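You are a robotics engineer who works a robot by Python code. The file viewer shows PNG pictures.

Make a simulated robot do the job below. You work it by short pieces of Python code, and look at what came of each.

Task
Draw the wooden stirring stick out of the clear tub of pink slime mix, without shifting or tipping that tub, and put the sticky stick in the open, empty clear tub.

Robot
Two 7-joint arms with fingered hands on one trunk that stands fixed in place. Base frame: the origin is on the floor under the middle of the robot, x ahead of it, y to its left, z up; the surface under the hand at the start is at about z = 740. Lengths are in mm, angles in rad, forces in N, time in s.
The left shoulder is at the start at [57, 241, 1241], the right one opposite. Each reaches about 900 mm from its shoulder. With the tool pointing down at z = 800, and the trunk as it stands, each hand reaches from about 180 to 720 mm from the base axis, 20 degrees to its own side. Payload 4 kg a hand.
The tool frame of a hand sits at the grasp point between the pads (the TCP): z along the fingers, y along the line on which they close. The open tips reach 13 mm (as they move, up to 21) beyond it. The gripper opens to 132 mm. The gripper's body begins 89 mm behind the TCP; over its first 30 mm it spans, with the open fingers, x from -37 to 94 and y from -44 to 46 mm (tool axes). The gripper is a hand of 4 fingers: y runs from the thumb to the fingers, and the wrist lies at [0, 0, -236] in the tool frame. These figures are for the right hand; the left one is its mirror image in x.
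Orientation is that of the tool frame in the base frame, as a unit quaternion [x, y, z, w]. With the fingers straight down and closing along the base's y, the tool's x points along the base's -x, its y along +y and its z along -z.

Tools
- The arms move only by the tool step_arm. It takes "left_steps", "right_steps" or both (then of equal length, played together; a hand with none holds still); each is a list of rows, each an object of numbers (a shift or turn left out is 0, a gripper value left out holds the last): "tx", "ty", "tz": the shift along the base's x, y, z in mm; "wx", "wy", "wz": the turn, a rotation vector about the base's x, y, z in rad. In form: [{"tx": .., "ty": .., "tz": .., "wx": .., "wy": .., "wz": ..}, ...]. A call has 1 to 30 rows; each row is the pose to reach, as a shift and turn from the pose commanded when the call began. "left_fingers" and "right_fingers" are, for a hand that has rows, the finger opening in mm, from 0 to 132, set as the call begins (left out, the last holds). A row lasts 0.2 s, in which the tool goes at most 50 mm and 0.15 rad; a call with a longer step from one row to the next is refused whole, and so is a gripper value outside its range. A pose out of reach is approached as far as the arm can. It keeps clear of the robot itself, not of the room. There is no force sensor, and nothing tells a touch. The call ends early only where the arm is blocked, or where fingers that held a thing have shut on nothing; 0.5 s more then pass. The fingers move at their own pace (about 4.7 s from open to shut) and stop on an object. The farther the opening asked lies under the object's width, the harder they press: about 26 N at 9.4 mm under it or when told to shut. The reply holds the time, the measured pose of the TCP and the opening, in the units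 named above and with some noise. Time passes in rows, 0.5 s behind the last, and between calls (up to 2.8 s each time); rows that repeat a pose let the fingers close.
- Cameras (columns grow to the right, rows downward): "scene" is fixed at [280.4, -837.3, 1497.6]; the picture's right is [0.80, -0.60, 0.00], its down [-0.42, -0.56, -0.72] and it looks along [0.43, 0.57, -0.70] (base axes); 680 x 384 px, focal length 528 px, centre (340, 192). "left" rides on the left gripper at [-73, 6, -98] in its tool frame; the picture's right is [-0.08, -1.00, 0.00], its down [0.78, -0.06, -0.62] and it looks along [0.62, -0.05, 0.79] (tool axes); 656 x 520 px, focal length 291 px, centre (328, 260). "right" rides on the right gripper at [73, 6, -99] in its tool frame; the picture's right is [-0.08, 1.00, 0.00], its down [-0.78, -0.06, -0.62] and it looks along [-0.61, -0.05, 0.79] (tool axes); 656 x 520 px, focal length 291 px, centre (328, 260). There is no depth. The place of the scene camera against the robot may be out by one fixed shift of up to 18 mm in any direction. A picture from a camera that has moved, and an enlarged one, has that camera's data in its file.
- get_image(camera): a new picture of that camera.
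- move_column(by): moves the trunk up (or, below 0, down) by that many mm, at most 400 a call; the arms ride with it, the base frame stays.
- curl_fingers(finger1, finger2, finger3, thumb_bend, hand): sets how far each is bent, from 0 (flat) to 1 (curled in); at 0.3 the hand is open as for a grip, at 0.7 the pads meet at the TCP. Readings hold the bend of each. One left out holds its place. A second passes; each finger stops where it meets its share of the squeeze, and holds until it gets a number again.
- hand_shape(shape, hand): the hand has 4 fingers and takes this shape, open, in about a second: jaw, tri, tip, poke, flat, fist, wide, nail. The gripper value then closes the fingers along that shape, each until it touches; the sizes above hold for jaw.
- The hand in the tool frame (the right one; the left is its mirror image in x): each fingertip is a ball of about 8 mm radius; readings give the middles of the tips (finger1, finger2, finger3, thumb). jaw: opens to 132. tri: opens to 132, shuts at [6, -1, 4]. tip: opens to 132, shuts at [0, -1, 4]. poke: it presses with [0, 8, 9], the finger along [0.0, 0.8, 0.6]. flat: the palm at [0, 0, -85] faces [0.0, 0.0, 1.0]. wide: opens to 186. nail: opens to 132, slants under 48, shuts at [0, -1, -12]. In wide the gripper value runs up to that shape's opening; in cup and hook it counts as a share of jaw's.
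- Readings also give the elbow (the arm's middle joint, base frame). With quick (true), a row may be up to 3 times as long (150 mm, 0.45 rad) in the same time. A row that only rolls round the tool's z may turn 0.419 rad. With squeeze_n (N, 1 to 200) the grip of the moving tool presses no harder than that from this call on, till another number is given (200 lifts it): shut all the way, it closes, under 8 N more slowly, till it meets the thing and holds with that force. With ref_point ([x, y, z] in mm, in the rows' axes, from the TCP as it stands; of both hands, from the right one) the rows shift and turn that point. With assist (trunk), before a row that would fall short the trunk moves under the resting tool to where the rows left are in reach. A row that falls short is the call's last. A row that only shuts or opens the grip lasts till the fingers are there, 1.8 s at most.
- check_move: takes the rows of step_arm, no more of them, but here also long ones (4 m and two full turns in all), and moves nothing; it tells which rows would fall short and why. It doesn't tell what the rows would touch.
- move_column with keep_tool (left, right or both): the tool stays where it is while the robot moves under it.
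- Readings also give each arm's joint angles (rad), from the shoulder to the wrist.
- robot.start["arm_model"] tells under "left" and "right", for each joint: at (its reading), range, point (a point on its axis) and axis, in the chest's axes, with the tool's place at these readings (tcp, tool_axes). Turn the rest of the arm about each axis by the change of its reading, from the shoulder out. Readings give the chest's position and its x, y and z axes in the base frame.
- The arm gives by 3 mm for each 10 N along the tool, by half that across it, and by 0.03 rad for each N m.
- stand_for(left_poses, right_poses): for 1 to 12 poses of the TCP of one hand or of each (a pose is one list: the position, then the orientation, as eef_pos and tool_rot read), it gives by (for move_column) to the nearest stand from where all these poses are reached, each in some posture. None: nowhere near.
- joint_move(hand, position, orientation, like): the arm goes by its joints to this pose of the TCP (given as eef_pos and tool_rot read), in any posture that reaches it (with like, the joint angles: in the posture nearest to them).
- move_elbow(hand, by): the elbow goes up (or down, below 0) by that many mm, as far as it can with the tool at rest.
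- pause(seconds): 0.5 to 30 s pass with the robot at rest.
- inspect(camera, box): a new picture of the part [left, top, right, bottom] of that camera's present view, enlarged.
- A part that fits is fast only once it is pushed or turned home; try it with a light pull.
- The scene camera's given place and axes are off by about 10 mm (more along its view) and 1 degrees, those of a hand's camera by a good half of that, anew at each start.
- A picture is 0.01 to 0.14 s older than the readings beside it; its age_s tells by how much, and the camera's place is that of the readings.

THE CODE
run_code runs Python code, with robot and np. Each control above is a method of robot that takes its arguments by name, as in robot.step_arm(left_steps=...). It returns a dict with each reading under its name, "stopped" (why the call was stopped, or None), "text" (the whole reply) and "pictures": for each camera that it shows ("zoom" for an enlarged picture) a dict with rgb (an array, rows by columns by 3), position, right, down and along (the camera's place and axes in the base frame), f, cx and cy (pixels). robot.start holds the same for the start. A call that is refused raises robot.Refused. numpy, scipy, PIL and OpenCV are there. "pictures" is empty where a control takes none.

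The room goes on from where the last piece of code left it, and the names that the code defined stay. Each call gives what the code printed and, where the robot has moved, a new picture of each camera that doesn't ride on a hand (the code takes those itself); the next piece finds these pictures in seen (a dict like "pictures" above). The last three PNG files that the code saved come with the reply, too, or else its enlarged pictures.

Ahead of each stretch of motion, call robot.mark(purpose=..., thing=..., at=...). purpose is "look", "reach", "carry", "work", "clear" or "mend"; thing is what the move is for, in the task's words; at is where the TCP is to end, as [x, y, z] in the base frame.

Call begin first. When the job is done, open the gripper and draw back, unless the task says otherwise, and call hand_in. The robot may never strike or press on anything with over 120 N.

Request:
begin()

```text
The code runs in /workdir/runs/start0.
time_s: 0.0
left_eef_pos: [534.9, -32.9, 995.4]
left_tool_rot: [-0.001, 1.0, 0.0, 0.001]
left_width: 131.4
left_shape: jaw
left_bend: [0.3, 0.3, 0.3, 0.3]
left_fingertips: [[-22.7, 73.4, 4.7], [0.0, 73.4, 5.4], [23.3, 74.0, 4.8], [0.7, -76.9, 4.0]]
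left_joint angles: [1.897, 0.058, 1.108, 1.365, 1.976, 1.222, -0.405]
left_elbow: [389.8, 231.2, 1332.3]
right_eef_pos: [321.5, -413.5, 1030.8]
right_tool_rot: [0.0, 1.0, 0.0, -0.001]
right_width: 131.8
right_shape: jaw
right_bend: [0.3, 0.3, 0.3, 0.3]
right_fingertips: [[22.5, 74.8, 5.0], [-0.4, 74.1, 5.5], [-23.2, 73.7, 5.2], [0.1, -75.4, 3.9]]
right_joint angles: [2.417, -0.271, -0.901, 2.334, -2.026, 0.82, -0.031]
right_elbow: [301.6, -172.4, 1474.2]
trunk travel left (down, up): [-253.0, 98.0]
chest position: [36.9, 0.6, 1241.9]
chest axes: [[0.9996, 0.0, -0.0287], [0.0, 1.0, 0.0], [0.0287, 0.0, 0.9996]]
at 0 s; pictures: scene
```

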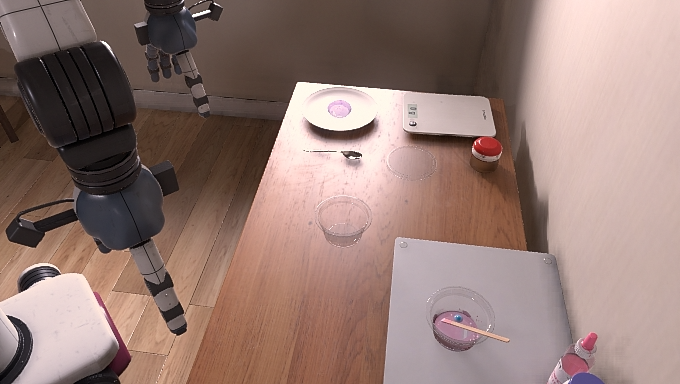

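```python
from PIL import Image
import os
print(robot.start.keys())
print(robot.start['arm_model'])
def sv(p,name,scale=1):
    im=Image.fromarray(np.asarray(p['rgb']).astype(np.uint8))
    if scale!=1: im=im.resize((int(im.width*scale),int(im.height*scale)),Image.LANCZOS)
    im.save(name)
def cam(p): return {k:v for k,v in p.items() if k!='rgb'}
S=robot.get_image(camera='scene')['pictures']['scene']; print(cam(S))
z1=robot.inspect(camera='scene',box=[410,270,530,365])['pictures']['zoom']; sv(z1,'z1.png'); print(cam(z1), z1['rgb'].shape)
z2=robot.inspect(camera='scene',box=[290,130,450,260])['pictures']['zoom']; sv(z2,'z2.png'); print(cam(z2))
sv(S,'s.png',2)
```

```text
dict_keys(['stopped', 'text', 'time_s', 'left_eef_pos', 'left_tool_rot', 'left_width', 'left_shape', 'left_bend', 'left_fingertips', 'left_joint angles', 'left_elbow', 'right_eef_pos', 'right_tool_rot', 'right_width', 'right_shape', 'right_bend', 'right_fingertips', 'right_joint angles', 'right_elbow', 'trunk travel left (down, up)', 'chest position', 'chest axes', 'pictures', 'arm_model'])
{'left': {'at': [1.89717, 0.0576, 1.10916, 1.36555, 1.97501, 1.22103, -0.40422], 'range': [[-1.15192, 2.96706], [-0.40143, 2.56563], [-2.56563, 2.56563], [0.03491, 2.51327], [-2.86234, 2.86234], [-2.00713, 2.00713], [-3.00197, 3.00197]], 'point': [[20.0, 170.2, 0.0], [20.0, 241.2, 0.0], [117.4, 247.1, 33.0], [350.4, 233.8, 97.5], [415.9, 153.5, 75.9], [497.8, -32.5, 4.5], [499.5, -32.5, -50.5]], 'axis': [[0.0, -1.0, 0.0], [-0.3206, 0.0, 0.9472], [-0.9456, -0.0576, -0.3201], [0.2627, 0.4447, -0.8563], [-0.3803, 0.8633, 0.3317], [0.9186, 0.3942, 0.0272], [-0.0296, 0.0, 0.9996]], 'slides': [False, False, False, False, False, False, False], 'tcp': [504.8, -32.5, -231.8], 'tool_axes': [[-0.9996, -0.001, -0.0296], [-0.001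, 1.0, 0.0], [0.0296, 0.0, -0.9996]]}, 'right': {'at': [2.41676, -0.27088, -0.90076, 2.33316, -2.02615, 0.81996, -0.03072], 'range': [[-1.15192, 2.96706], [-0.40143, 2.56563], [-2.56563, 2.56563], [0.03491, 2.51327], [-2.86234, 2.86234], [-2.00713, 2.00713], [-3.00197, 3.00197]], 'point': [[20.0, -170.2, 0.0], [20.0, -241.2, 0.0], [85.8, -213.7, 74.3], [257.6, -172.4, 239.8], [283.9, -256.5, 181.1], [283.0, -413.9, 34.1], [284.5, -413.9, -20.9]], 'axis': [[0.0, -1.0, 0.0], [0.7486, 0.0, -0.6631], [0.6389, 0.2675, 0.7213], [0.4766, 0.5984, -0.6441], [-0.0045, -0.731, -0.6824], [0.9991, -0.0316, 0.0272], [0.0272, -0.0004, -0.9996]], 'slides': [False, False, False, False, False, False, False], 'tcp': [289.4, -414.0, -202.1], 'tool_axes': [[-0.9996, 0.0009, -0.0272], [0.0009, 1.0, -0.0003], [0.0272, -0.0004, -0.9996]]}}
{'position': array([ 280.4, -837.3, 1497.6]), 'right': array([ 0.7979, -0.6027,  0.    ]), 'down': array([-0.4196, -0.5555, -0.7179]), 'along': array([ 0.4327,  0.5729, -0.6961]), 'f': 527.5, 'cx': 340.0, 'cy': 192.0, 'age_s': 0.107}
{'position': array([ 280.4, -837.3, 1497.6]), 'right': array([ 0.7979, -0.6027,  0.    ]), 'down': array([-0.4196, -0.5555, -0.7179]), 'along': array([ 0.4327,  0.5729, -0.6961]), 'f': 2132.3, 'cx': -185.5, 'cy': -315.3, 'age_s': 0.107} (384, 680, 3)
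{'position': array([ 280.4, -837.3, 1497.6]), 'right': array([ 0.7979, -0.6027,  0.    ]), 'down': array([-0.4196, -0.5555, -0.7179]), 'along': array([ 0.4327,  0.5729, -0.6961]), 'f': 1558.2, 'cx': 251.4, 'cy': 183.1, 'age_s': 0.107}
at 0 s; pictures: z1.png, z2.png, s.png
```

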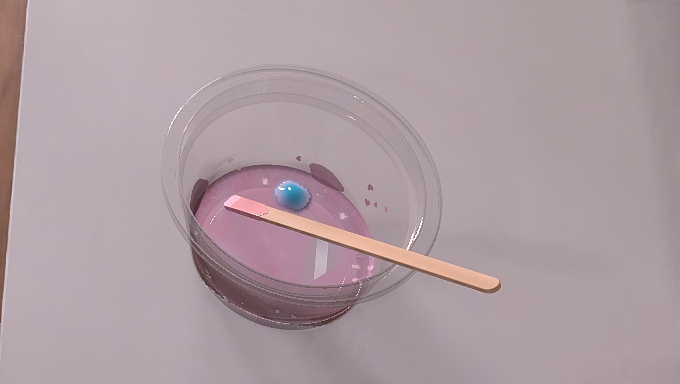

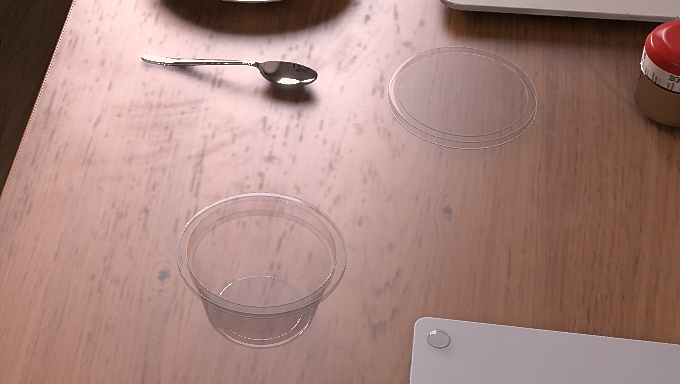

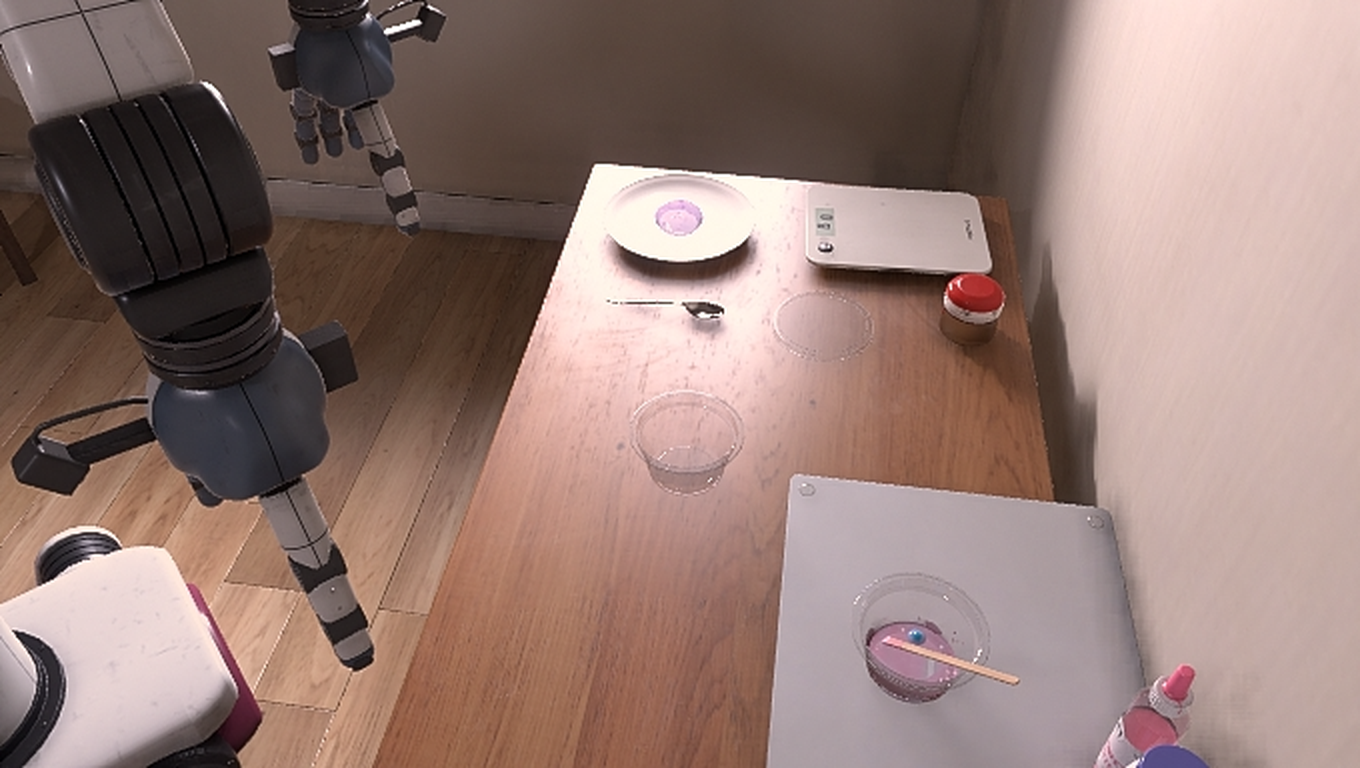

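```python
L0=robot.get_image(camera='left')['pictures']['left']; R0=robot.get_image(camera='right')['pictures']['right']
sv(L0,'l0.png',1.5); sv(R0,'r0.png',1.5); print(cam(L0)); print(cam(R0))
```

```text
{'position': array([ 609.3,  -26.6, 1093.6]), 'right': array([ 7.78e-02, -9.97e-01, -3.00e-04]), 'down': array([-0.7844, -0.0614,  0.6173]), 'along': array([-0.6154, -0.0478, -0.7867]), 'f': 291.4, 'cx': 328.0, 'cy': 260.0, 'age_s': 0.136}
{'position': array([ 249. , -408.8, 1129.6]), 'right': array([7.67e-02, 9.97e-01, 8.00e-04]), 'down': array([ 0.7861, -0.061 ,  0.615 ]), 'along': array([ 0.6133, -0.0465, -0.7885]), 'f': 291.4, 'cx': 328.0, 'cy': 260.0, 'age_s': 0.136}
at 0 s; pictures: l0.png, r0.png
```

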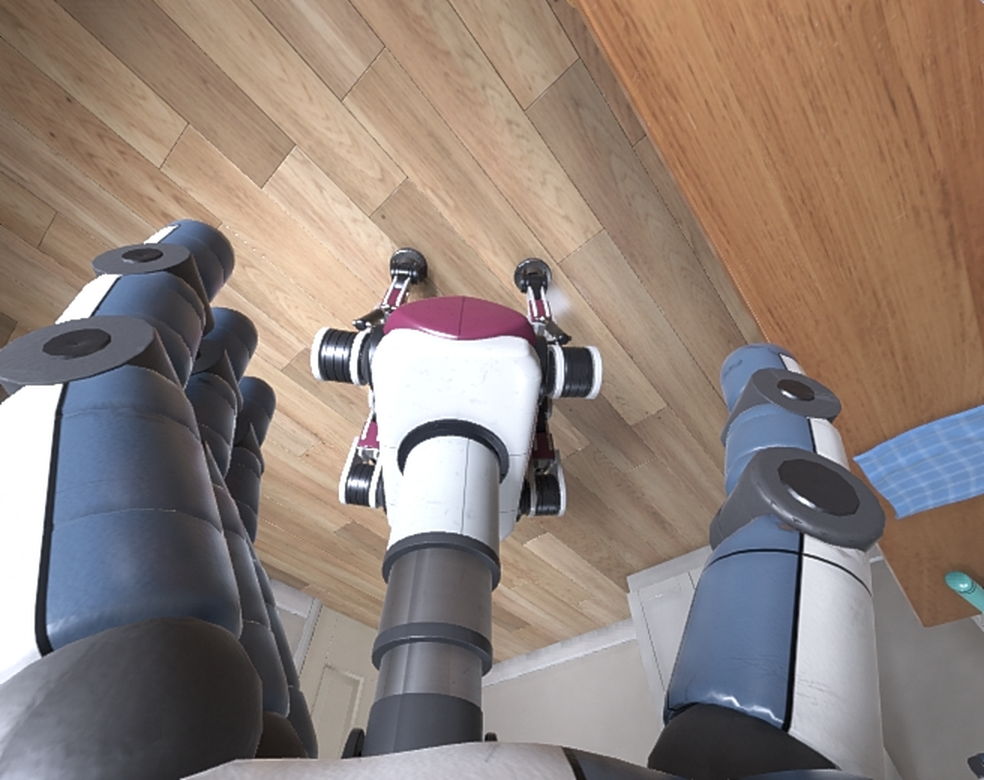

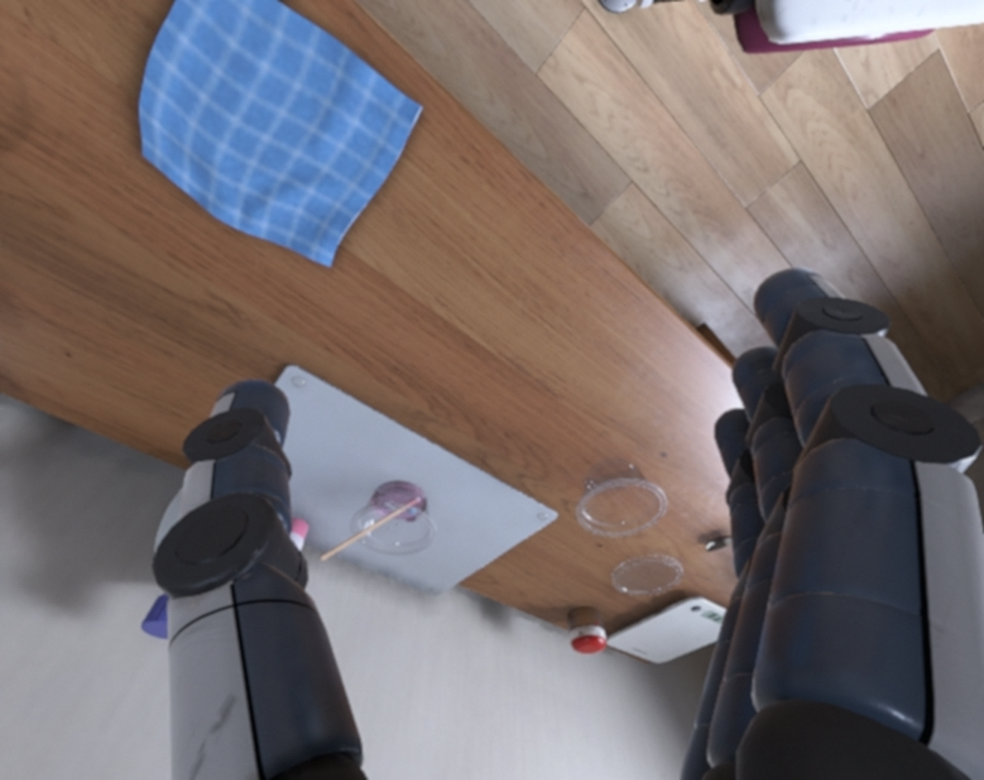

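```python
rz1=robot.inspect(camera='right',box=[190,305,310,395])['pictures']['zoom']; sv(rz1,'rz1.png',1.5); print(cam(rz1), rz1['rgb'].shape)
rz2=robot.inspect(camera='right',box=[345,295,475,400])['pictures']['zoom']; sv(rz2,'rz2.png',1.5); print(cam(rz2))
z3=robot.inspect(camera='scene',box=[500,290,640,384])['pictures']['zoom']; sv(z3,'z3.png',1.5); print(cam(z3))
```

```text
{'position': array([ 249. , -408.8, 1129.6]), 'right': array([7.67e-02, 9.97e-01, 8.00e-04]), 'down': array([ 0.7861, -0.061 ,  0.615 ]), 'along': array([ 0.6133, -0.0465, -0.7885]), 'f': 1592.7, 'cx': 754.4, 'cy': -232.0, 'age_s': 0.136} (520, 656, 3)
{'position': array([ 249. , -408.8, 1129.6]), 'right': array([7.67e-02, 9.97e-01, 8.00e-04]), 'down': array([ 0.7861, -0.061 ,  0.615 ]), 'along': array([ 0.6133, -0.0465, -0.7885]), 'f': 1442.9, 'cx': -78.1, 'cy': -173.3, 'age_s': 0.136}
{'position': array([ 280.4, -837.3, 1497.6]), 'right': array([ 0.7979, -0.6027,  0.    ]), 'down': array([-0.4196, -0.5555, -0.7179]), 'along': array([ 0.4327,  0.5729, -0.6961]), 'f': 2155.0, 'cx': -599.6, 'cy': -400.3, 'age_s': 0.107}
at 0 s; pictures: rz1.png, rz2.png, z3.png
```

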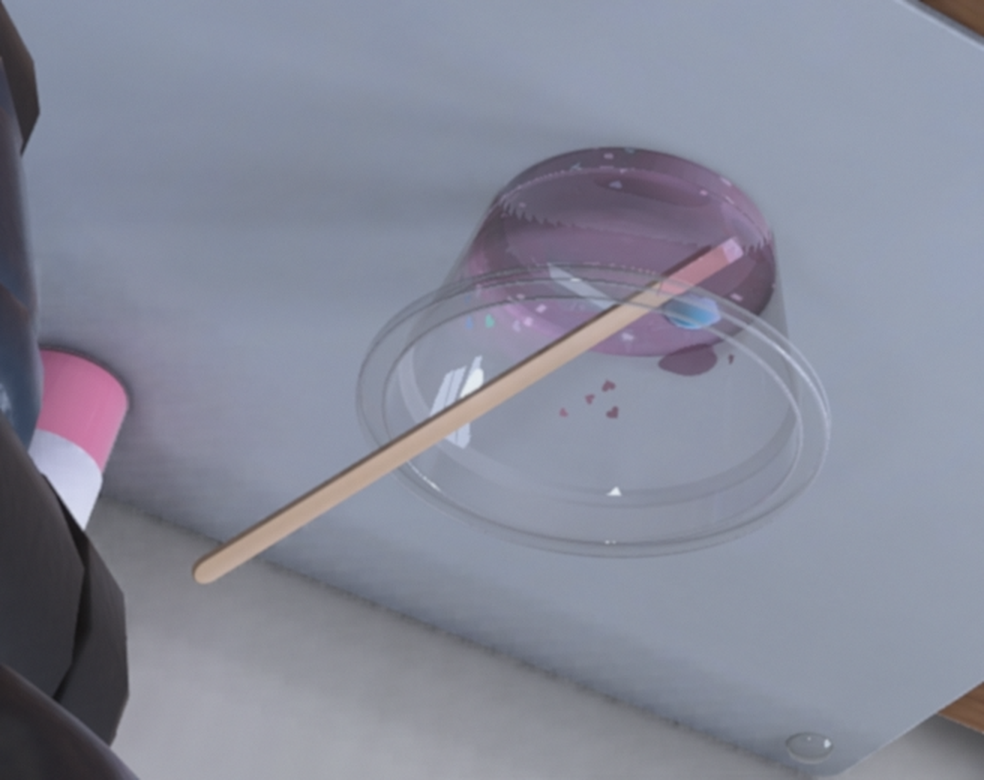

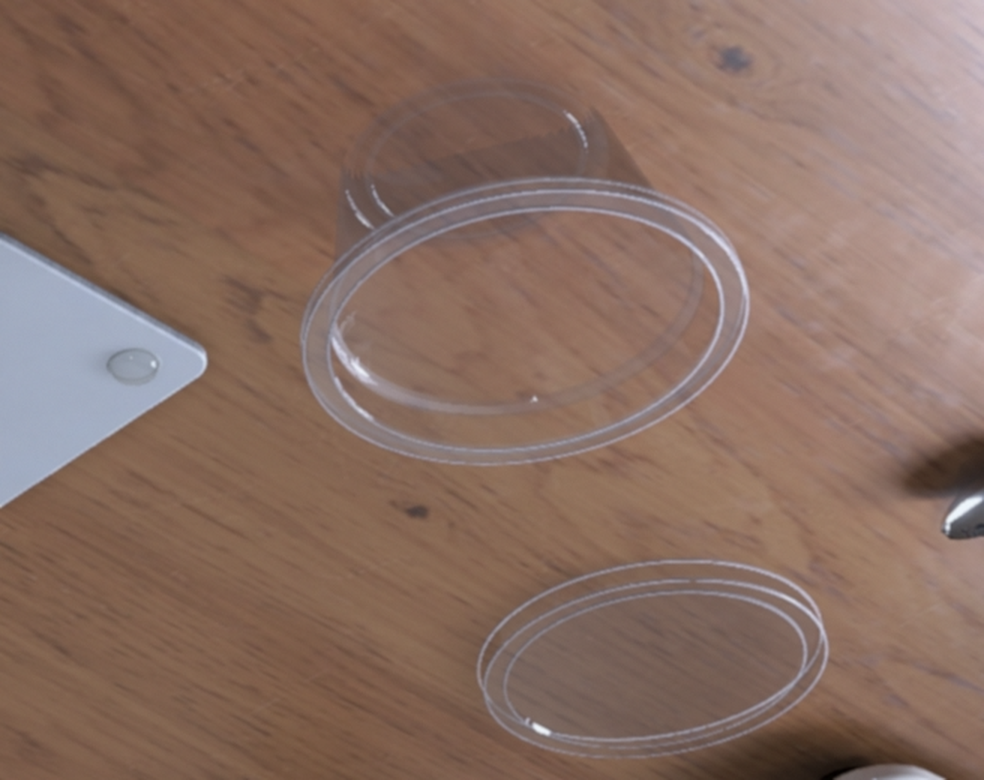

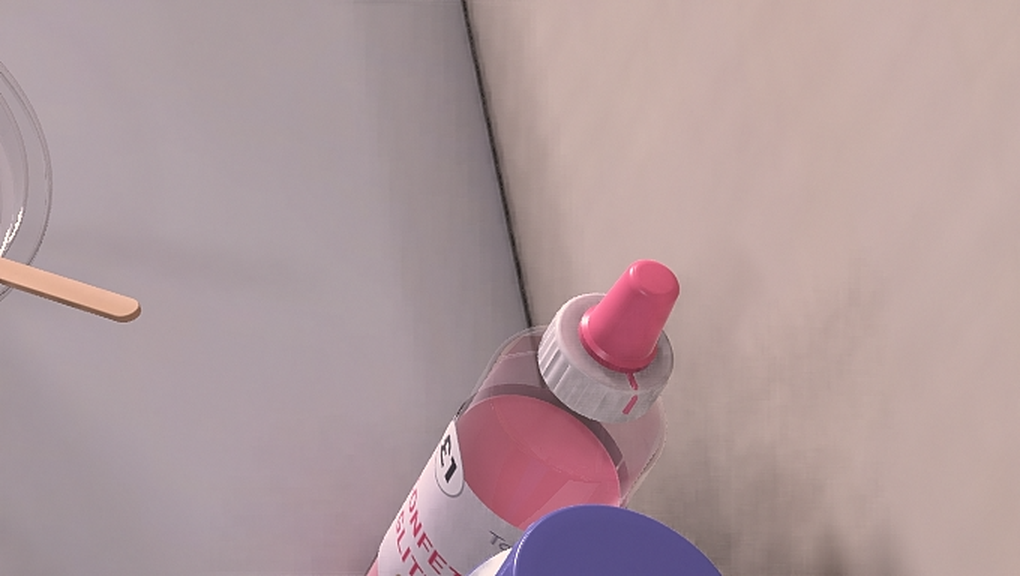

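```python
def ray(p,u,v):
    d=np.array(p['along'])+np.array(p['right'])*(u-p['cx'])/p['f']+np.array(p['down'])*(v-p['cy'])/p['f']
    return np.array(p['position'],float),d/np.linalg.norm(d)
def tri(*rs):
    A=np.zeros((3,3));b=np.zeros(3)
    for o,d in rs:
        M=np.eye(3)-np.outer(d,d);A+=M;b+=M@o
    x=np.linalg.solve(A,b)
    return x,[round(float(np.linalg.norm(np.cross(x-o,d))),1) for o,d in rs]
def onz(r,z):
    o,d=r; return o+d*(z-o[2])/d[2]
def proj(p,X):
    X=np.atleast_2d(X)-np.array(p['position'])
    z=X@np.array(p['along'])
    return np.c_[p['cx']+p['f']*(X@np.array(p['right']))/z,p['cy']+p['f']*(X@np.array(p['down']))/z]
np.set_printoptions(precision=1,suppress=True)
pairs={'top':((z1,499,286),(rz1,197/1.5,577/1.5)),
'low':((z1,226,201),(rz1,738/1.5,245/1.5)),
'pinkedge':((z1,267,212),(rz1,664/1.5,287/1.5)),
'blue':((z1,292,195),(rz1,692/1.5,311/1.5)),
'heart':((z1,370,186),(rz1,613/1.5,412/1.5)),
'foot1':((z2,438,339),(rz2,133/1.5,366/1.5)),
'knot1':((z2,163,275),(rz2,733/1.5,59/1.5)),
'knot2':((z2,447,211),(rz2,416/1.5,511/1.5)),
'foot2':((S,548,260.5),(rz1,808/1.5,746/1.5)),
'emptyrim':((z2,262,253),(rz2,525/1.5,321/1.5)),
'lid':((z2,462,96),(rz2,653/1.5,658/1.5)),
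'slimerim':((z1,302,186),(rz1,594/1.5,408/1.5)),
'jar':((S,487,145.5),(R0,589/1.5,645/1.5)),
'spoontip':((z2,318,76),(rz2,943/1.5,532/1.5)),
}
for k,(a,b) in pairs.items(): print(k,*tri(ray(*a),ray(*b)))
for n,(u,v) in {'tcornerL':(297,82),'tcornerR':(503,99),'tedge':(188,383),'boardc':(395,237),'boardc2':(553,254),'boardwall':(572,340),'boardb':(384,383),'tedgewall':(526,248)}.items(): print(n,onz(ray(S,u,v),740))
```

```text
top [ 717.7 -662.6  827.5] [12.2, 12.2]
low [ 710.5 -549.5  747.5] [12.9, 12.9]
pinkedge [ 714.4 -566.9  756.6] [12.3, 12.3]
blue [ 732.3 -564.7  750.1] [12.8, 12.8]
heart [ 751.  -586.1  765.7] [12.7, 12.7]
foot1 [ 769.7 -385.9  742.6] [13.6, 13.6]
knot1 [ 661.1 -232.7  739. ] [12.3, 12.3]
knot2 [ 853.2 -300.2  740.1] [14.4, 14.4]
foot2 [ 956.7 -573.7  744.2] [14.9, 14.9]
emptyrim [ 697.9 -292.6  787.9] [12.6, 12.6]
lid [ 940.9 -217.6  743. ] [14.9, 14.9]
slimerim [ 714.5 -578.5  790.1] [12.5, 12.5]
jar [1062.3 -315.4  796.5] [15.9, 15.9]
spoontip [ 861.5 -143.7  751.3] [13.7, 13.7]
tcornerL [911.5 185.8 740. ]
tcornerR [1282.4 -192.7  740. ]
tedge [ 320.7 -405.1  740. ]
boardc [ 760.7 -374.5  740. ]
boardc2 [ 965.3 -580.8  740. ]
boardwall [ 842.5 -709.   740. ]
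boardb [ 555.6 -582.5  740. ]
tedgewall [ 937.1 -541.6  740. ]
at 0 s; pictures: none, as the robot has not moved
```

```python
from scipy.spatial.transform import Rotation as Rot
def frame(z,y):
    z=np.array(z,float);z/=np.linalg.norm(z);y=np.array(y,float);y-=z*(y@z);y/=np.linalg.norm(y)
    return Rot.from_matrix(np.c_[np.cross(y,z),y,z])
G=np.array([717,-650,818.])
for sgn in (1,-1):
  for a in (0,20,35,50,65):
    for b in (0,15,30,45):
        A=np.radians(a);B=np.radians(b)
        z=np.array([np.sin(B),-np.sin(A)*np.cos(B),-np.cos(A)*np.cos(B)])
        R=frame(z,[sgn,0,0])
        try:
            r=robot.stand_for(right_poses=[list(G)+list(R.as_quat())])
            print(sgn,a,b,r['text'][:200].replace('\n',' | '))
        except Exception as e: print(sgn,a,b,'ERR',e)
print('glue base',onz(ray(rz1,80/1.5,390/1.5),744))
for z in (880,900,920,940,960): print(z,'glue tip',onz(ray(z3,652/1.5,275/1.5),z),'purple',onz(ray(z3,615/1.5,580/1.5),z),onz(ray(R0,160/1.5,625/1.5),z))
```

```text
1 0 0 by: None
1 0 15 by: None
1 0 30 by: -200.0
1 0 45 by: -200.0
1 20 0 by: None
1 20 15 by: -200.0
1 20 30 by: -200.0
1 20 45 by: -200.0
1 35 0 by: -200.0
1 35 15 by: -200.0
1 35 30 by: -200.0
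1 35 45 by: -200.0
1 50 0 by: -200.0
1 50 15 by: -200.0
1 50 30 by: -200.0
1 50 45 by: -200.0
1 65 0 by: -200.0
1 65 15 by: -200.0
1 65 30 by: -200.0
1 65 45 by: -200.0
-1 0 0 by: None
-1 0 15 by: None
-1 0 30 by: -200.0
-1 0 45 by: -200.0
-1 20 0 by: None
-1 20 15 by: -200.0
-1 20 30 by: -200.0
-1 20 45 by: -200.0
-1 35 0 by: -200.0
-1 35 15 by: -200.0
-1 35 30 by: -200.0
-1 35 45 by: -200.0
-1 50 0 by: -200.0
-1 50 15 by: -200.0
-1 50 30 by: -200.0
-1 50 45 by: -200.0
-1 65 0 by: -200.0
-1 65 15 by: -200.0
-1 65 30 by: -200.0
-1 65 45 by: -200.0
glue base [ 778.5 -733.4  744. ]
880 glue tip [ 767.3 -744.9  880. ] purple [ 701.4 -780.8  880. ] [ 781.3 -864.3  880. ]
900 glue tip [ 751.5 -747.9  900. ] purple [ 687.8 -782.6  900. ] [ 738.6 -827.8  900. ]
920 glue tip [ 735.7 -750.9  920. ] purple [ 674.2 -784.4  920. ] [ 696.  -791.3  920. ]
940 glue tip [ 720.  -753.9  940. ] purple [ 660.5 -786.3  940. ] [ 653.3 -754.8  940. ]
960 glue tip [ 704.2 -756.9  960. ] purple [ 646.9 -788.1  960. ] [ 610.7 -718.3  960. ]
at 0 s; pictures: scene
```

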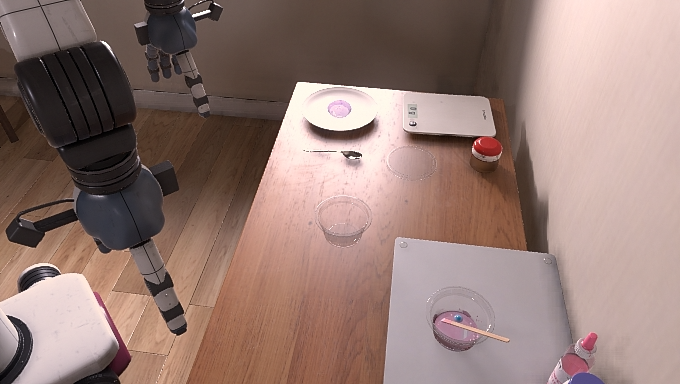

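```python
A=np.radians(35)
RG=frame([0,-np.sin(A),-np.cos(A)],[-1,0,0])
q=list(RG.as_quat())
for ps in ([[717,-650,818],[717,-665,900],[700,-365,812],[700,-365,900]],[[730,-665,818],[730,-680,900]],[[745,-680,818],[745,-690,900]]):
    print(robot.stand_for(right_poses=[p+q for p in ps])['text'][:100])
cur={'p':np.array(robot.start['right_eef_pos'],float),'R':Rot.from_quat(robot.start['right_tool_rot'])}
def mkrows(P,R,n=None,vmax=35,wmax=0.12,ease=True):
    dp=np.array(P,float)-cur['p']; rv=(R*cur['R'].inv()).as_rotvec()
    if n is None: n=int(max(2,np.ceil(1.25*max(np.linalg.norm(dp)/vmax,np.linalg.norm(rv)/wmax))))
    t=np.arange(1,n+1)/n
    s=0.5*t+0.5*(3*t*t-2*t**3) if ease else t
    return [dict(zip(('tx','ty','tz','wx','wy','wz'),map(float,np.r_[dp*k,rv*k]))) for k in s]
rows=mkrows([620,-545,945],RG); print(len(rows))
print(robot.check_move(right_steps=rows)['text'])
```

```text
by: -200.0
by: None
by: None
18
every row is in reach
right fingertips at the last pose, as now bent (base frame): [[545.0, -567.0, 954.0], [545.0, -548.0, 941.0], [545.0, -529.0, 928.0], [694.0, -548.0, 942.0]]
at 0 s; pictures: scene
```

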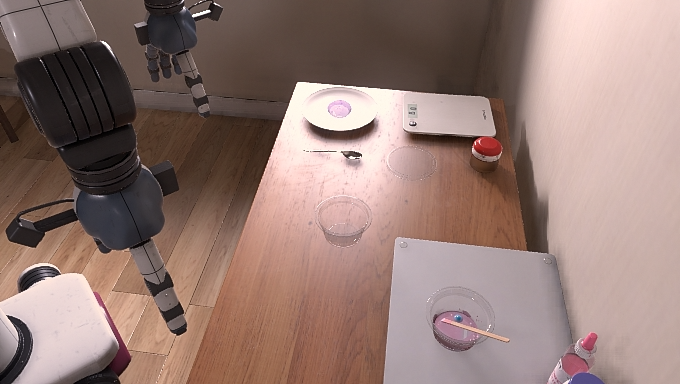

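```python
def grasp_rot(a,b,az=4):
    A=np.radians(a);B=np.radians(b)
    z=np.array([np.sin(B),-np.sin(A)*np.cos(B),-np.cos(A)*np.cos(B)])
    return Rot.from_euler('z',az,degrees=True)*frame(z,[-1,0,0])
u=np.array([0.83,-0.56,0])
for a,b in ((35,0),(35,10),(35,15),(35,20),(45,0),(45,10),(45,15),(55,0),(55,10)):
    q=list(grasp_rot(a,b).as_quat()); out=[]
    for m in (0,15,30,45,60,75,90):
        out.append(robot.stand_for(right_poses=[list(G+u*m)+q])['by'])
    print(a,b,out)
za=robot.inspect(camera='scene',box=[130,280,230,350])['pictures']['zoom']; sv(za,'za.png')
zb=robot.inspect(camera='scene',box=[130,50,240,125])['pictures']['zoom']; sv(zb,'zb.png')
zc=robot.inspect(camera='scene',box=[425,295,525,355])['pictures']['zoom']; sv(zc,'zc.png',2)
```

```text
35 0 [-200.0, -200.0, -200.0, None, None, None, None]
35 10 [-200.0, -200.0, -200.0, -200.0, -200.0, None, None]
35 15 [-200.0, -200.0, -200.0, -200.0, -200.0, -200.0, None]
35 20 [-200.0, -200.0, -200.0, -200.0, -200.0, -200.0, -200.0]
45 0 [-200.0, -200.0, -200.0, -200.0, None, None, None]
45 10 [-200.0, -200.0, -200.0, -200.0, -200.0, -200.0, None]
45 15 [-200.0, -200.0, -200.0, -200.0, -200.0, -200.0, -200.0]
55 0 [-200.0, -200.0, -200.0, -200.0, None, None, None]
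55 10 [-200.0, -200.0, -200.0, -200.0, -200.0, -200.0, -200.0]
at 0 s; pictures: scene, za.png, zb.png, zc.png
```

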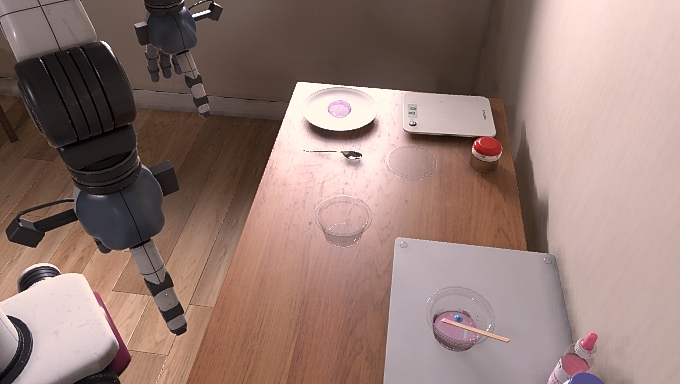

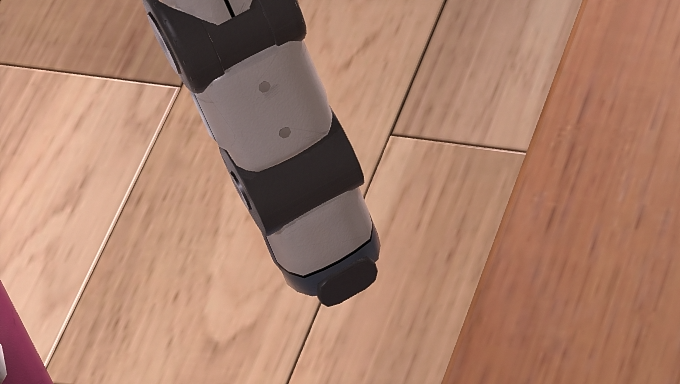

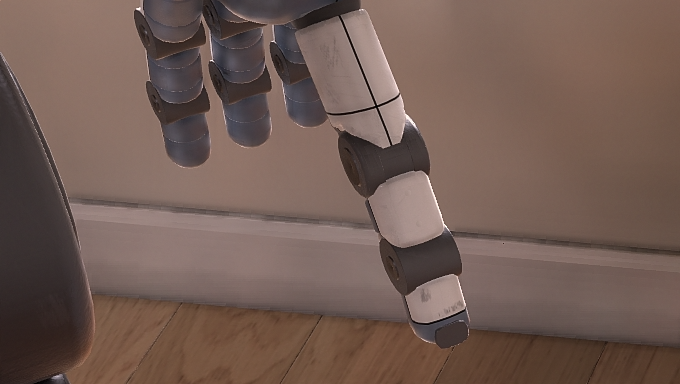

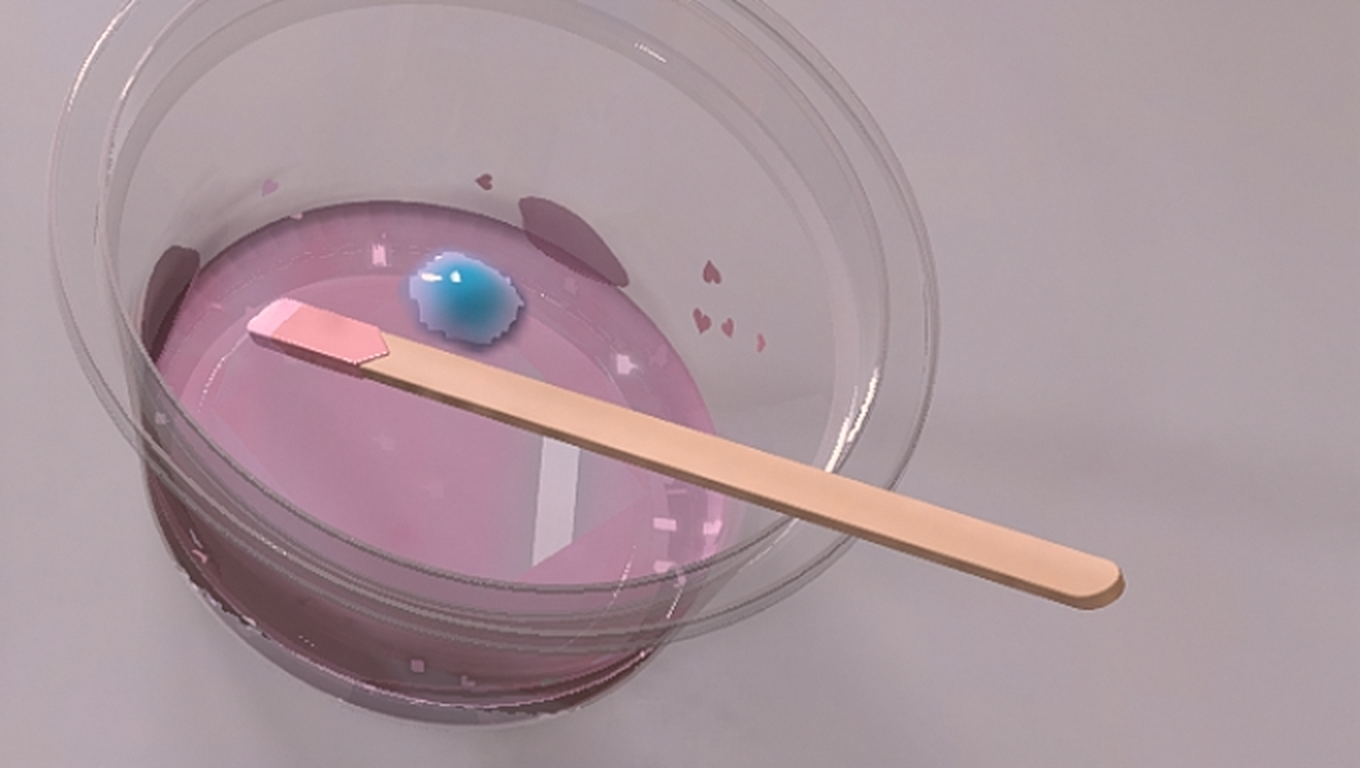

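```python
RG=grasp_rot(38,5)
robot.mark(purpose='reach',thing='wooden stirring stick',at=[717,-650,818])
r=robot.hand_shape(shape='tip',hand='right'); print(r['right_fingertips'])
def go(P,R,n=None,vmax=35,wmax=0.12,**kw):
    rows=mkrows(P,R,n,vmax,wmax)
    c=robot.check_move(right_steps=rows)['text']
    if not c.startswith('every row'): print(c); return None
    r=robot.step_arm(right_steps=rows,**kw)
    cur['p']=np.array(P,float);cur['R']=R
    show(r); return r
def show(r):
    for k in ('stopped','time_s','right_eef_pos','right_tool_rot','right_width','right_fingertips','right_joint angles','right_elbow'): print(k,r.get(k))
r=go([620,-560,950],RG,right_fingers=45)
if r:
    R1=robot.get_image(camera='right')['pictures']['right']; sv(R1,'r1.png',1.5); print(cam(R1))
```

```text
[[23.1, 98.8, -8.8], [-0.4, 74.1, 5.5], [-23.3, 100.0, -9.5], [0.2, -76.1, 2.9]]
stopped None
time_s 5.2
right_eef_pos [617.7, -562.1, 950.6]
right_tool_rot [0.7, -0.635, 0.266, 0.19]
right_width 45.2
right_fingertips [[22.4, 103.1, -13.7], [0.4, 29.8, 5.5], [-22.9, 103.2, -12.5], [-0.4, -31.4, 3.5]]
right_joint angles [1.758, -0.173, -0.951, 1.257, -2.478, 0.515, -0.641]
right_elbow [398.7, -208.5, 1277.1]
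{'position': array([ 605.5, -561.8, 1072.5]), 'right': array([-1. , -0.1, -0.1]), 'down': array([-0.1,  1. ,  0. ]), 'along': array([ 0.1,  0. , -1. ]), 'f': 291.4, 'cx': 328.0, 'cy': 260.0, 'age_s': 0.121}
at 5 s; pictures: scene, r1.png
```

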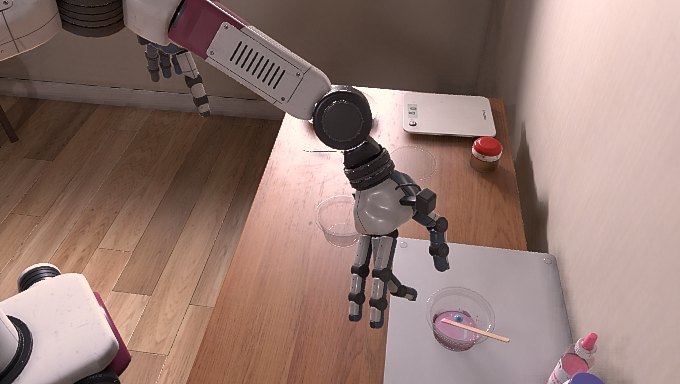

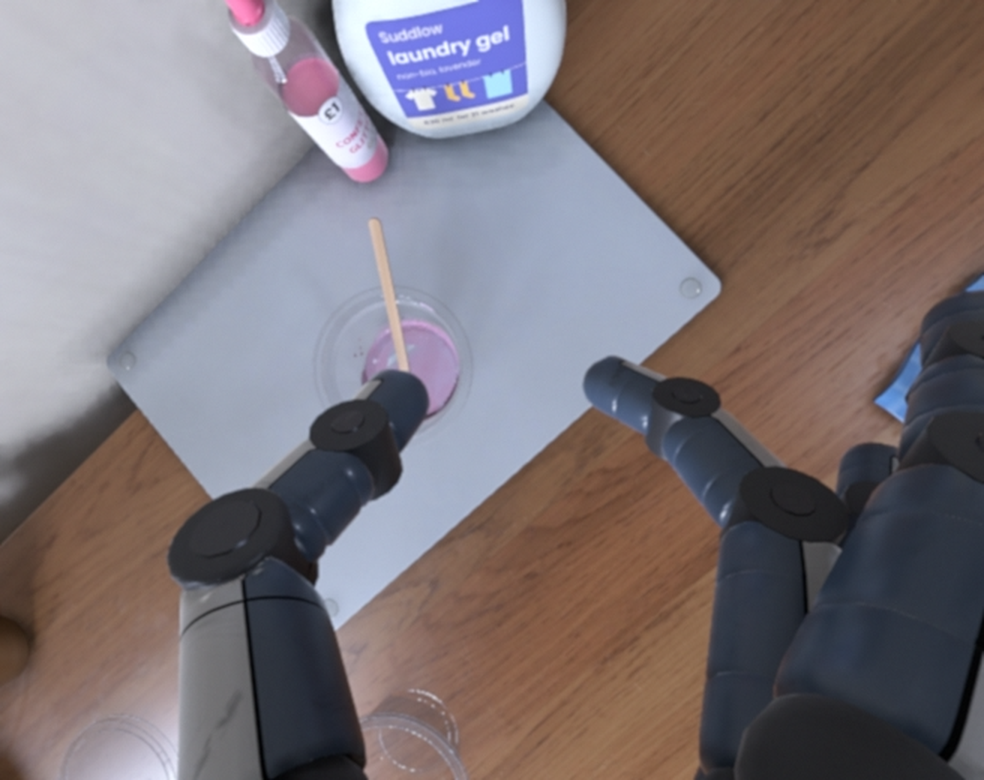

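```python
rd1=r
R1a=robot.inspect(camera='right',box=[185,135,345,295])['pictures']['zoom']; sv(R1a,'r1a.png',1.5); print(cam(R1a))
S1=robot.inspect(camera='scene',box=[335,235,475,335])['pictures']['zoom']; sv(S1,'s1.png',1.5)
R1b=robot.inspect(camera='right',box=[230,170,490,330])['pictures']['zoom']; sv(R1b,'r1b.png',1.5)
r=robot.move_column(by=-200,keep_tool='right'); print(r['text'])
```

```text
{'position': array([ 605.5, -561.8, 1072.5]), 'right': array([-1. , -0.1, -0.1]), 'down': array([-0.1,  1. ,  0. ]), 'along': array([ 0.1,  0. , -1. ]), 'f': 946.9, 'cx': 532.8, 'cy': 406.2, 'age_s': 0.121}
time_s: 8.2
left_eef_pos: [534.7, -32.5, 844.6]
left_tool_rot: [-0.001, 1.0, -0.002, 0.001]
left_width: 131.4
left_shape: jaw
left_bend: [0.3, 0.3, 0.3, 0.3]
left_fingertips: [[-22.7, 73.4, 4.7], [0.0, 73.4, 5.4], [23.3, 74.0, 4.8], [0.7, -76.9, 4.0]]
left_joint angles: [2.251, 0.138, 1.178, 1.696, 1.874, 1.203, -0.133]
left_elbow: [465.6, 258.7, 1187.4]
right_eef_pos: [617.5, -561.8, 950.4]
right_tool_rot: [0.699, -0.635, 0.267, 0.19]
right_width: 45.2
right_shape: tip
right_bend: [0.01, 0.57, 0.01, 0.56]
right_fingertips: [[22.4, 103.1, -13.7], [0.4, 29.8, 5.5], [-22.9, 103.2, -12.5], [-0.4, -31.4, 3.5]]
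right_joint angles: [2.498, -0.279, -0.944, 1.677, -2.478, 0.513, -0.935]
right_elbow: [426.2, -169.2, 1256.8]
right hand out of reach, approached as far as the arm can: row 1
trunk travel left (down, up): [-102.0, 249.0]
chest position: [118.7, 1.1, 1092.3]
chest axes: [[0.9402, 0.0, -0.3405], [0.0, 1.0, 0.0], [0.3405, 0.0, 0.9402]]
at 8 s; pictures: scene, r1a.png, s1.png, r1b.png
```

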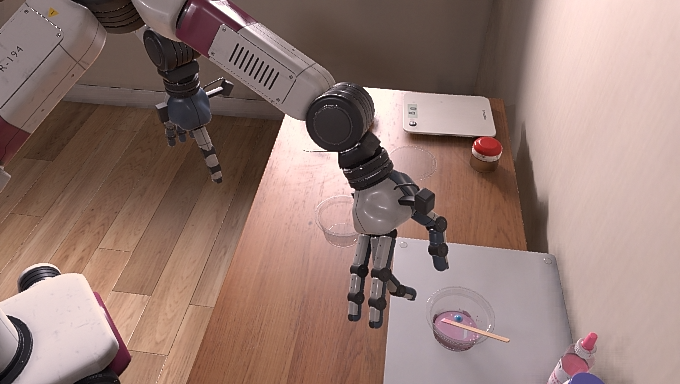

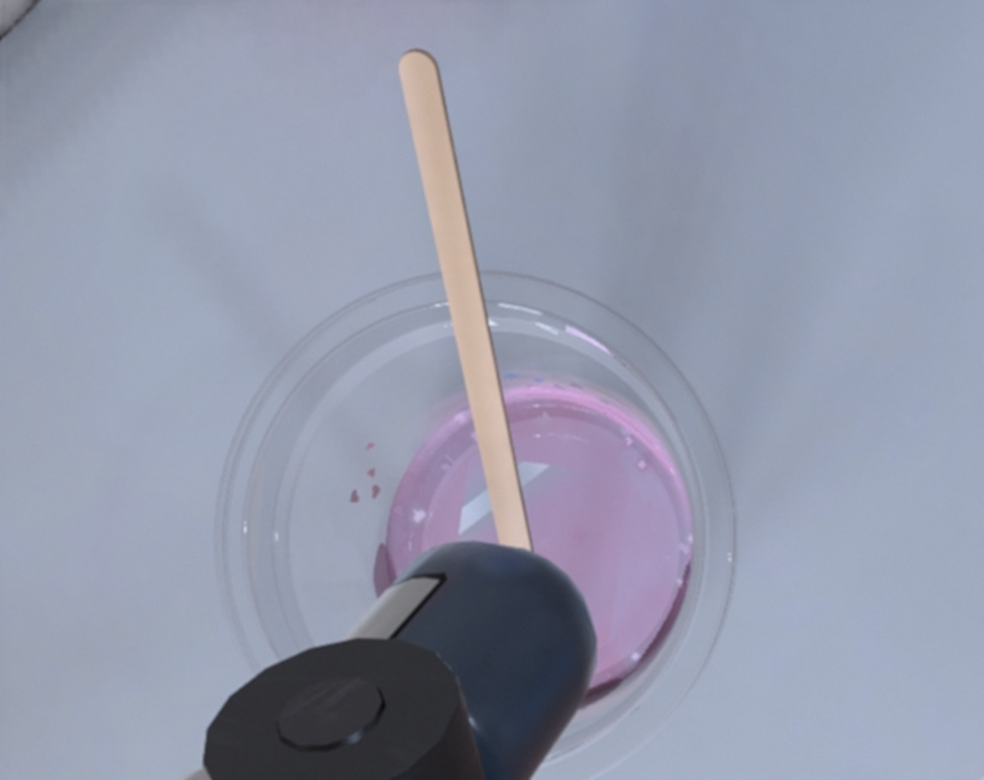

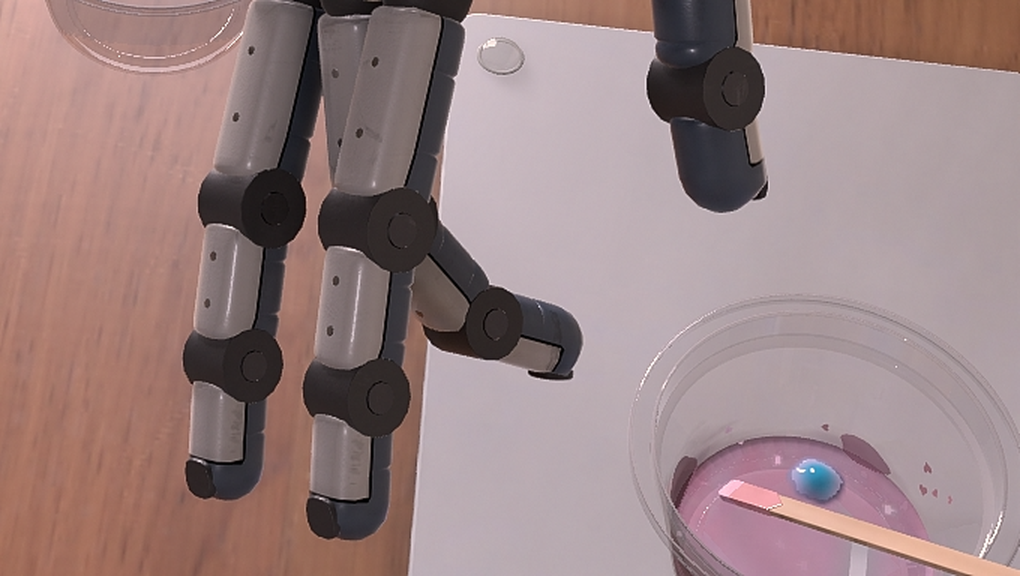

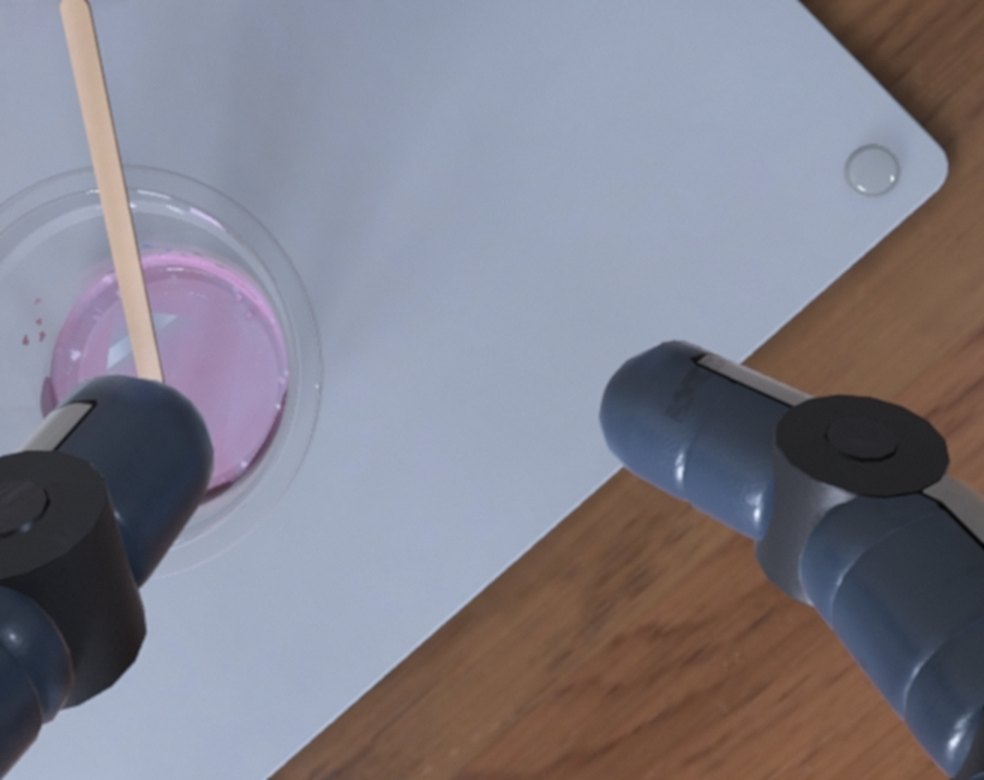

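```python
rd2=r
from scipy.optimize import least_squares
def tips(rd,h='right'):
    return Rot.from_quat(rd[h+'_tool_rot']).apply(np.array(rd[h+'_fingertips']))+np.array(rd[h+'_eef_pos'])
def isS(p): return abs(p['position'][2]-1497.6)<0.5
def corr(p,c):
    e=c[:6] if isS(p) else c[6:12]
    M=np.c_[p['right'],p['down'],p['along']]
    M2=M@Rot.from_rotvec(e[3:]).as_matrix()
    return dict(position=np.array(p['position'])+M@e[:3],right=M2[:,0],down=M2[:,1],along=M2[:,2],f=p['f'],cx=p['cx'],cy=p['cy'])
obs={k:list(v) for k,v in pairs.items()}
obs['top']=[(zc,1121/2,592/2),(rz1,197/1.5,577/1.5),(R1a,416/1.5,50/1.5)]
obs['heart']=[(zc,711/2,272/2),(rz1,613/1.5,412/1.5),(R1a,354/1.5,497/1.5)]
obs['heart2']=[(zc,761/2,343/2),(rz1,563/1.5,412/1.5),(R1a,370/1.5,446/1.5)]
obs['foot1'].append((R1,331/1.5,608/1.5)); obs['foot2'].append((R1,127/1.5,361/1.5))
obs['foot3']=[(R0,299/1.5,381/1.5),(R1b,873/1.5,170/1.5)]
obs['cloth']=[(R0,331/1.5,266/1.5),(R1,875/1.5,401/1.5)]
for k in ('emptyrim','lid','slimerim','jar'): obs.pop(k)
T0=tips(robot.start);TL=tips(robot.start,'left');T1=tips(rd1)
known=[(T0[3],za,330,255),(TL[3],zb,439,318),(TL[2],zb,187,144),(TL[1],zb,248,124),(TL[0],zb,307,105),
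(T1[3],S1,719/1.5,170/1.5),(T1[1],S1,546/1.5,338/1.5),(T1[0],S1,350/1.5,502/1.5),(T1[2],S1,225/1.5,463/1.5),
(T1[3],R1b,133/1.5,455/1.5),(T1[1],R1b,668/1.5,412/1.5),(T0[3],R0,254/1.5,413/1.5),(T0[0],R0,790/1.5,302/1.5),(T0[1],R0,760/1.5,373/1.5),(T0[2],R0,738/1.5,432/1.5)]
def BA(obs,known,verbose=True):
    names=list(obs)
    X0=np.concatenate([tri(*[ray(*o) for o in obs[k]])[0] for k in names])
    def er(p,u,v,X,c):
        pc=corr(p,c); d=np.linalg.norm(X-pc['position'])
        return (proj(pc,X)[0]-[u,v])/p['f']*d,d
    def res(x):
        c=x[:12];out=[c[:3]/15,c[3:6]/0.015,c[6:9]/4,c[9:12]/0.008]
        for i,k in enumerate(names):
            for p,u,v in obs[k]:
                e,d=er(p,u,v,x[12+3*i:15+3*i],c); out.append(e/(0.3+0.0015*d))
        for X,p,u,v in known:
            e,d=er(p,u,v,X,c); out.append(e/(1.5 if isS(p) else 1.0))
        return np.concatenate(out)
    s=least_squares(res,np.r_[np.zeros(12),X0],loss='soft_l1',x_scale=np.r_[[1]*3,[.002]*3,[1]*3,[.002]*3,np.ones(len(X0))])
    c=s.x[:12];P={k:s.x[12+3*i:15+3*i] for i,k in enumerate(names)}
    if verbose:
        print('scene',c[:3],np.degrees(c[3:6]),'hand',c[6:9],np.degrees(c[9:]))
        for k in names: print(k,P[k],[er(p,u,v,P[k],c)[0] for p,u,v in obs[k]])
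        print([er(p,u,v,X,c)[0] for X,p,u,v in known])
    return c,P
C,P=BA(obs,known)
d=P['top']-P['low'];print(np.linalg.norm(d),np.degrees(np.arcsin(d[2]/np.linalg.norm(d))),np.degrees(np.arctan2(d[0],-d[1])))
```

```text
scene [-17.5  -3.   -7. ] [ 0.8  0.7 -0.5] hand [-1.3 -6.6 -2.2] [ 0.1 -0.4  0.6]
top [ 710.5 -660.5  833.4] [array([-0.5, -0.4]), array([-0.6, -0.4]), array([-0.2,  0. ])]
low [ 704.9 -547.4  754.7] [array([ 0.1, -0.7]), array([-0.2, -0.3])]
pinkedge [ 708.5 -564.9  763.6] [array([-0. ,  0.1]), array([0., 0.])]
blue [ 726.9 -562.8  757. ] [array([ 0. , -0.2]), array([-0.1, -0.1])]
heart [ 746.5 -584.4  771.6] [array([ 0.6, -0.3]), array([0.2, 0.1]), array([ 0.2, -0. ])]
foot1 [ 768.2 -384.6  748. ] [array([ 0.8, -0.1]), array([-0.4, -0.4]), array([-0. ,  0.3])]
knot1 [ 659.7 -230.6  744.8] [array([-0. , -0.3]), array([-0.1, -0.1])]
knot2 [ 854.3 -298.2  745. ] [array([-0. , -0.2]), array([-0.1, -0.1])]
foot2 [ 956.9 -573.1  749.4] [array([ 0.2, -0.1]), array([1.1, 0.8]), array([ 0.3, -0.3])]
spoontip [ 866.9 -139.   753.6] [array([0.2, 0.9]), array([0.3, 0.2])]
heart2 [ 742.4 -595.8  773.6] [array([ 0.5, -0.4]), array([0.2, 0. ]), array([ 0.2, -0.1])]
foot3 [ 507.9 -644.6  744. ] [array([-0., -0.]), array([-0.,  0.])]
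cloth [ 383.6 -569.3  744.2] [array([-0.7, -0. ]), array([-0.2,  0.4])]
[array([ 0.3, -3.8]), array([-0.5, -0.2]), array([-0.5, -0.2]), array([0.2, 0.6]), array([-0.1, -0.2]), array([-0.8,  1.3]), array([0.9, 1.3]), array([-1.,  0.]), array([0. , 1.5]), array([1.2, 2.1]), array([-0. ,  0.8]), array([-0.4, -0.9]), array([-0.1, -0.6]), array([ 0. , -0.2]), array([ 0.2, -0.3])]
137.90600714653146 34.80919527672193 2.821881912025546
at 8 s; pictures: none, as the robot has not moved
```

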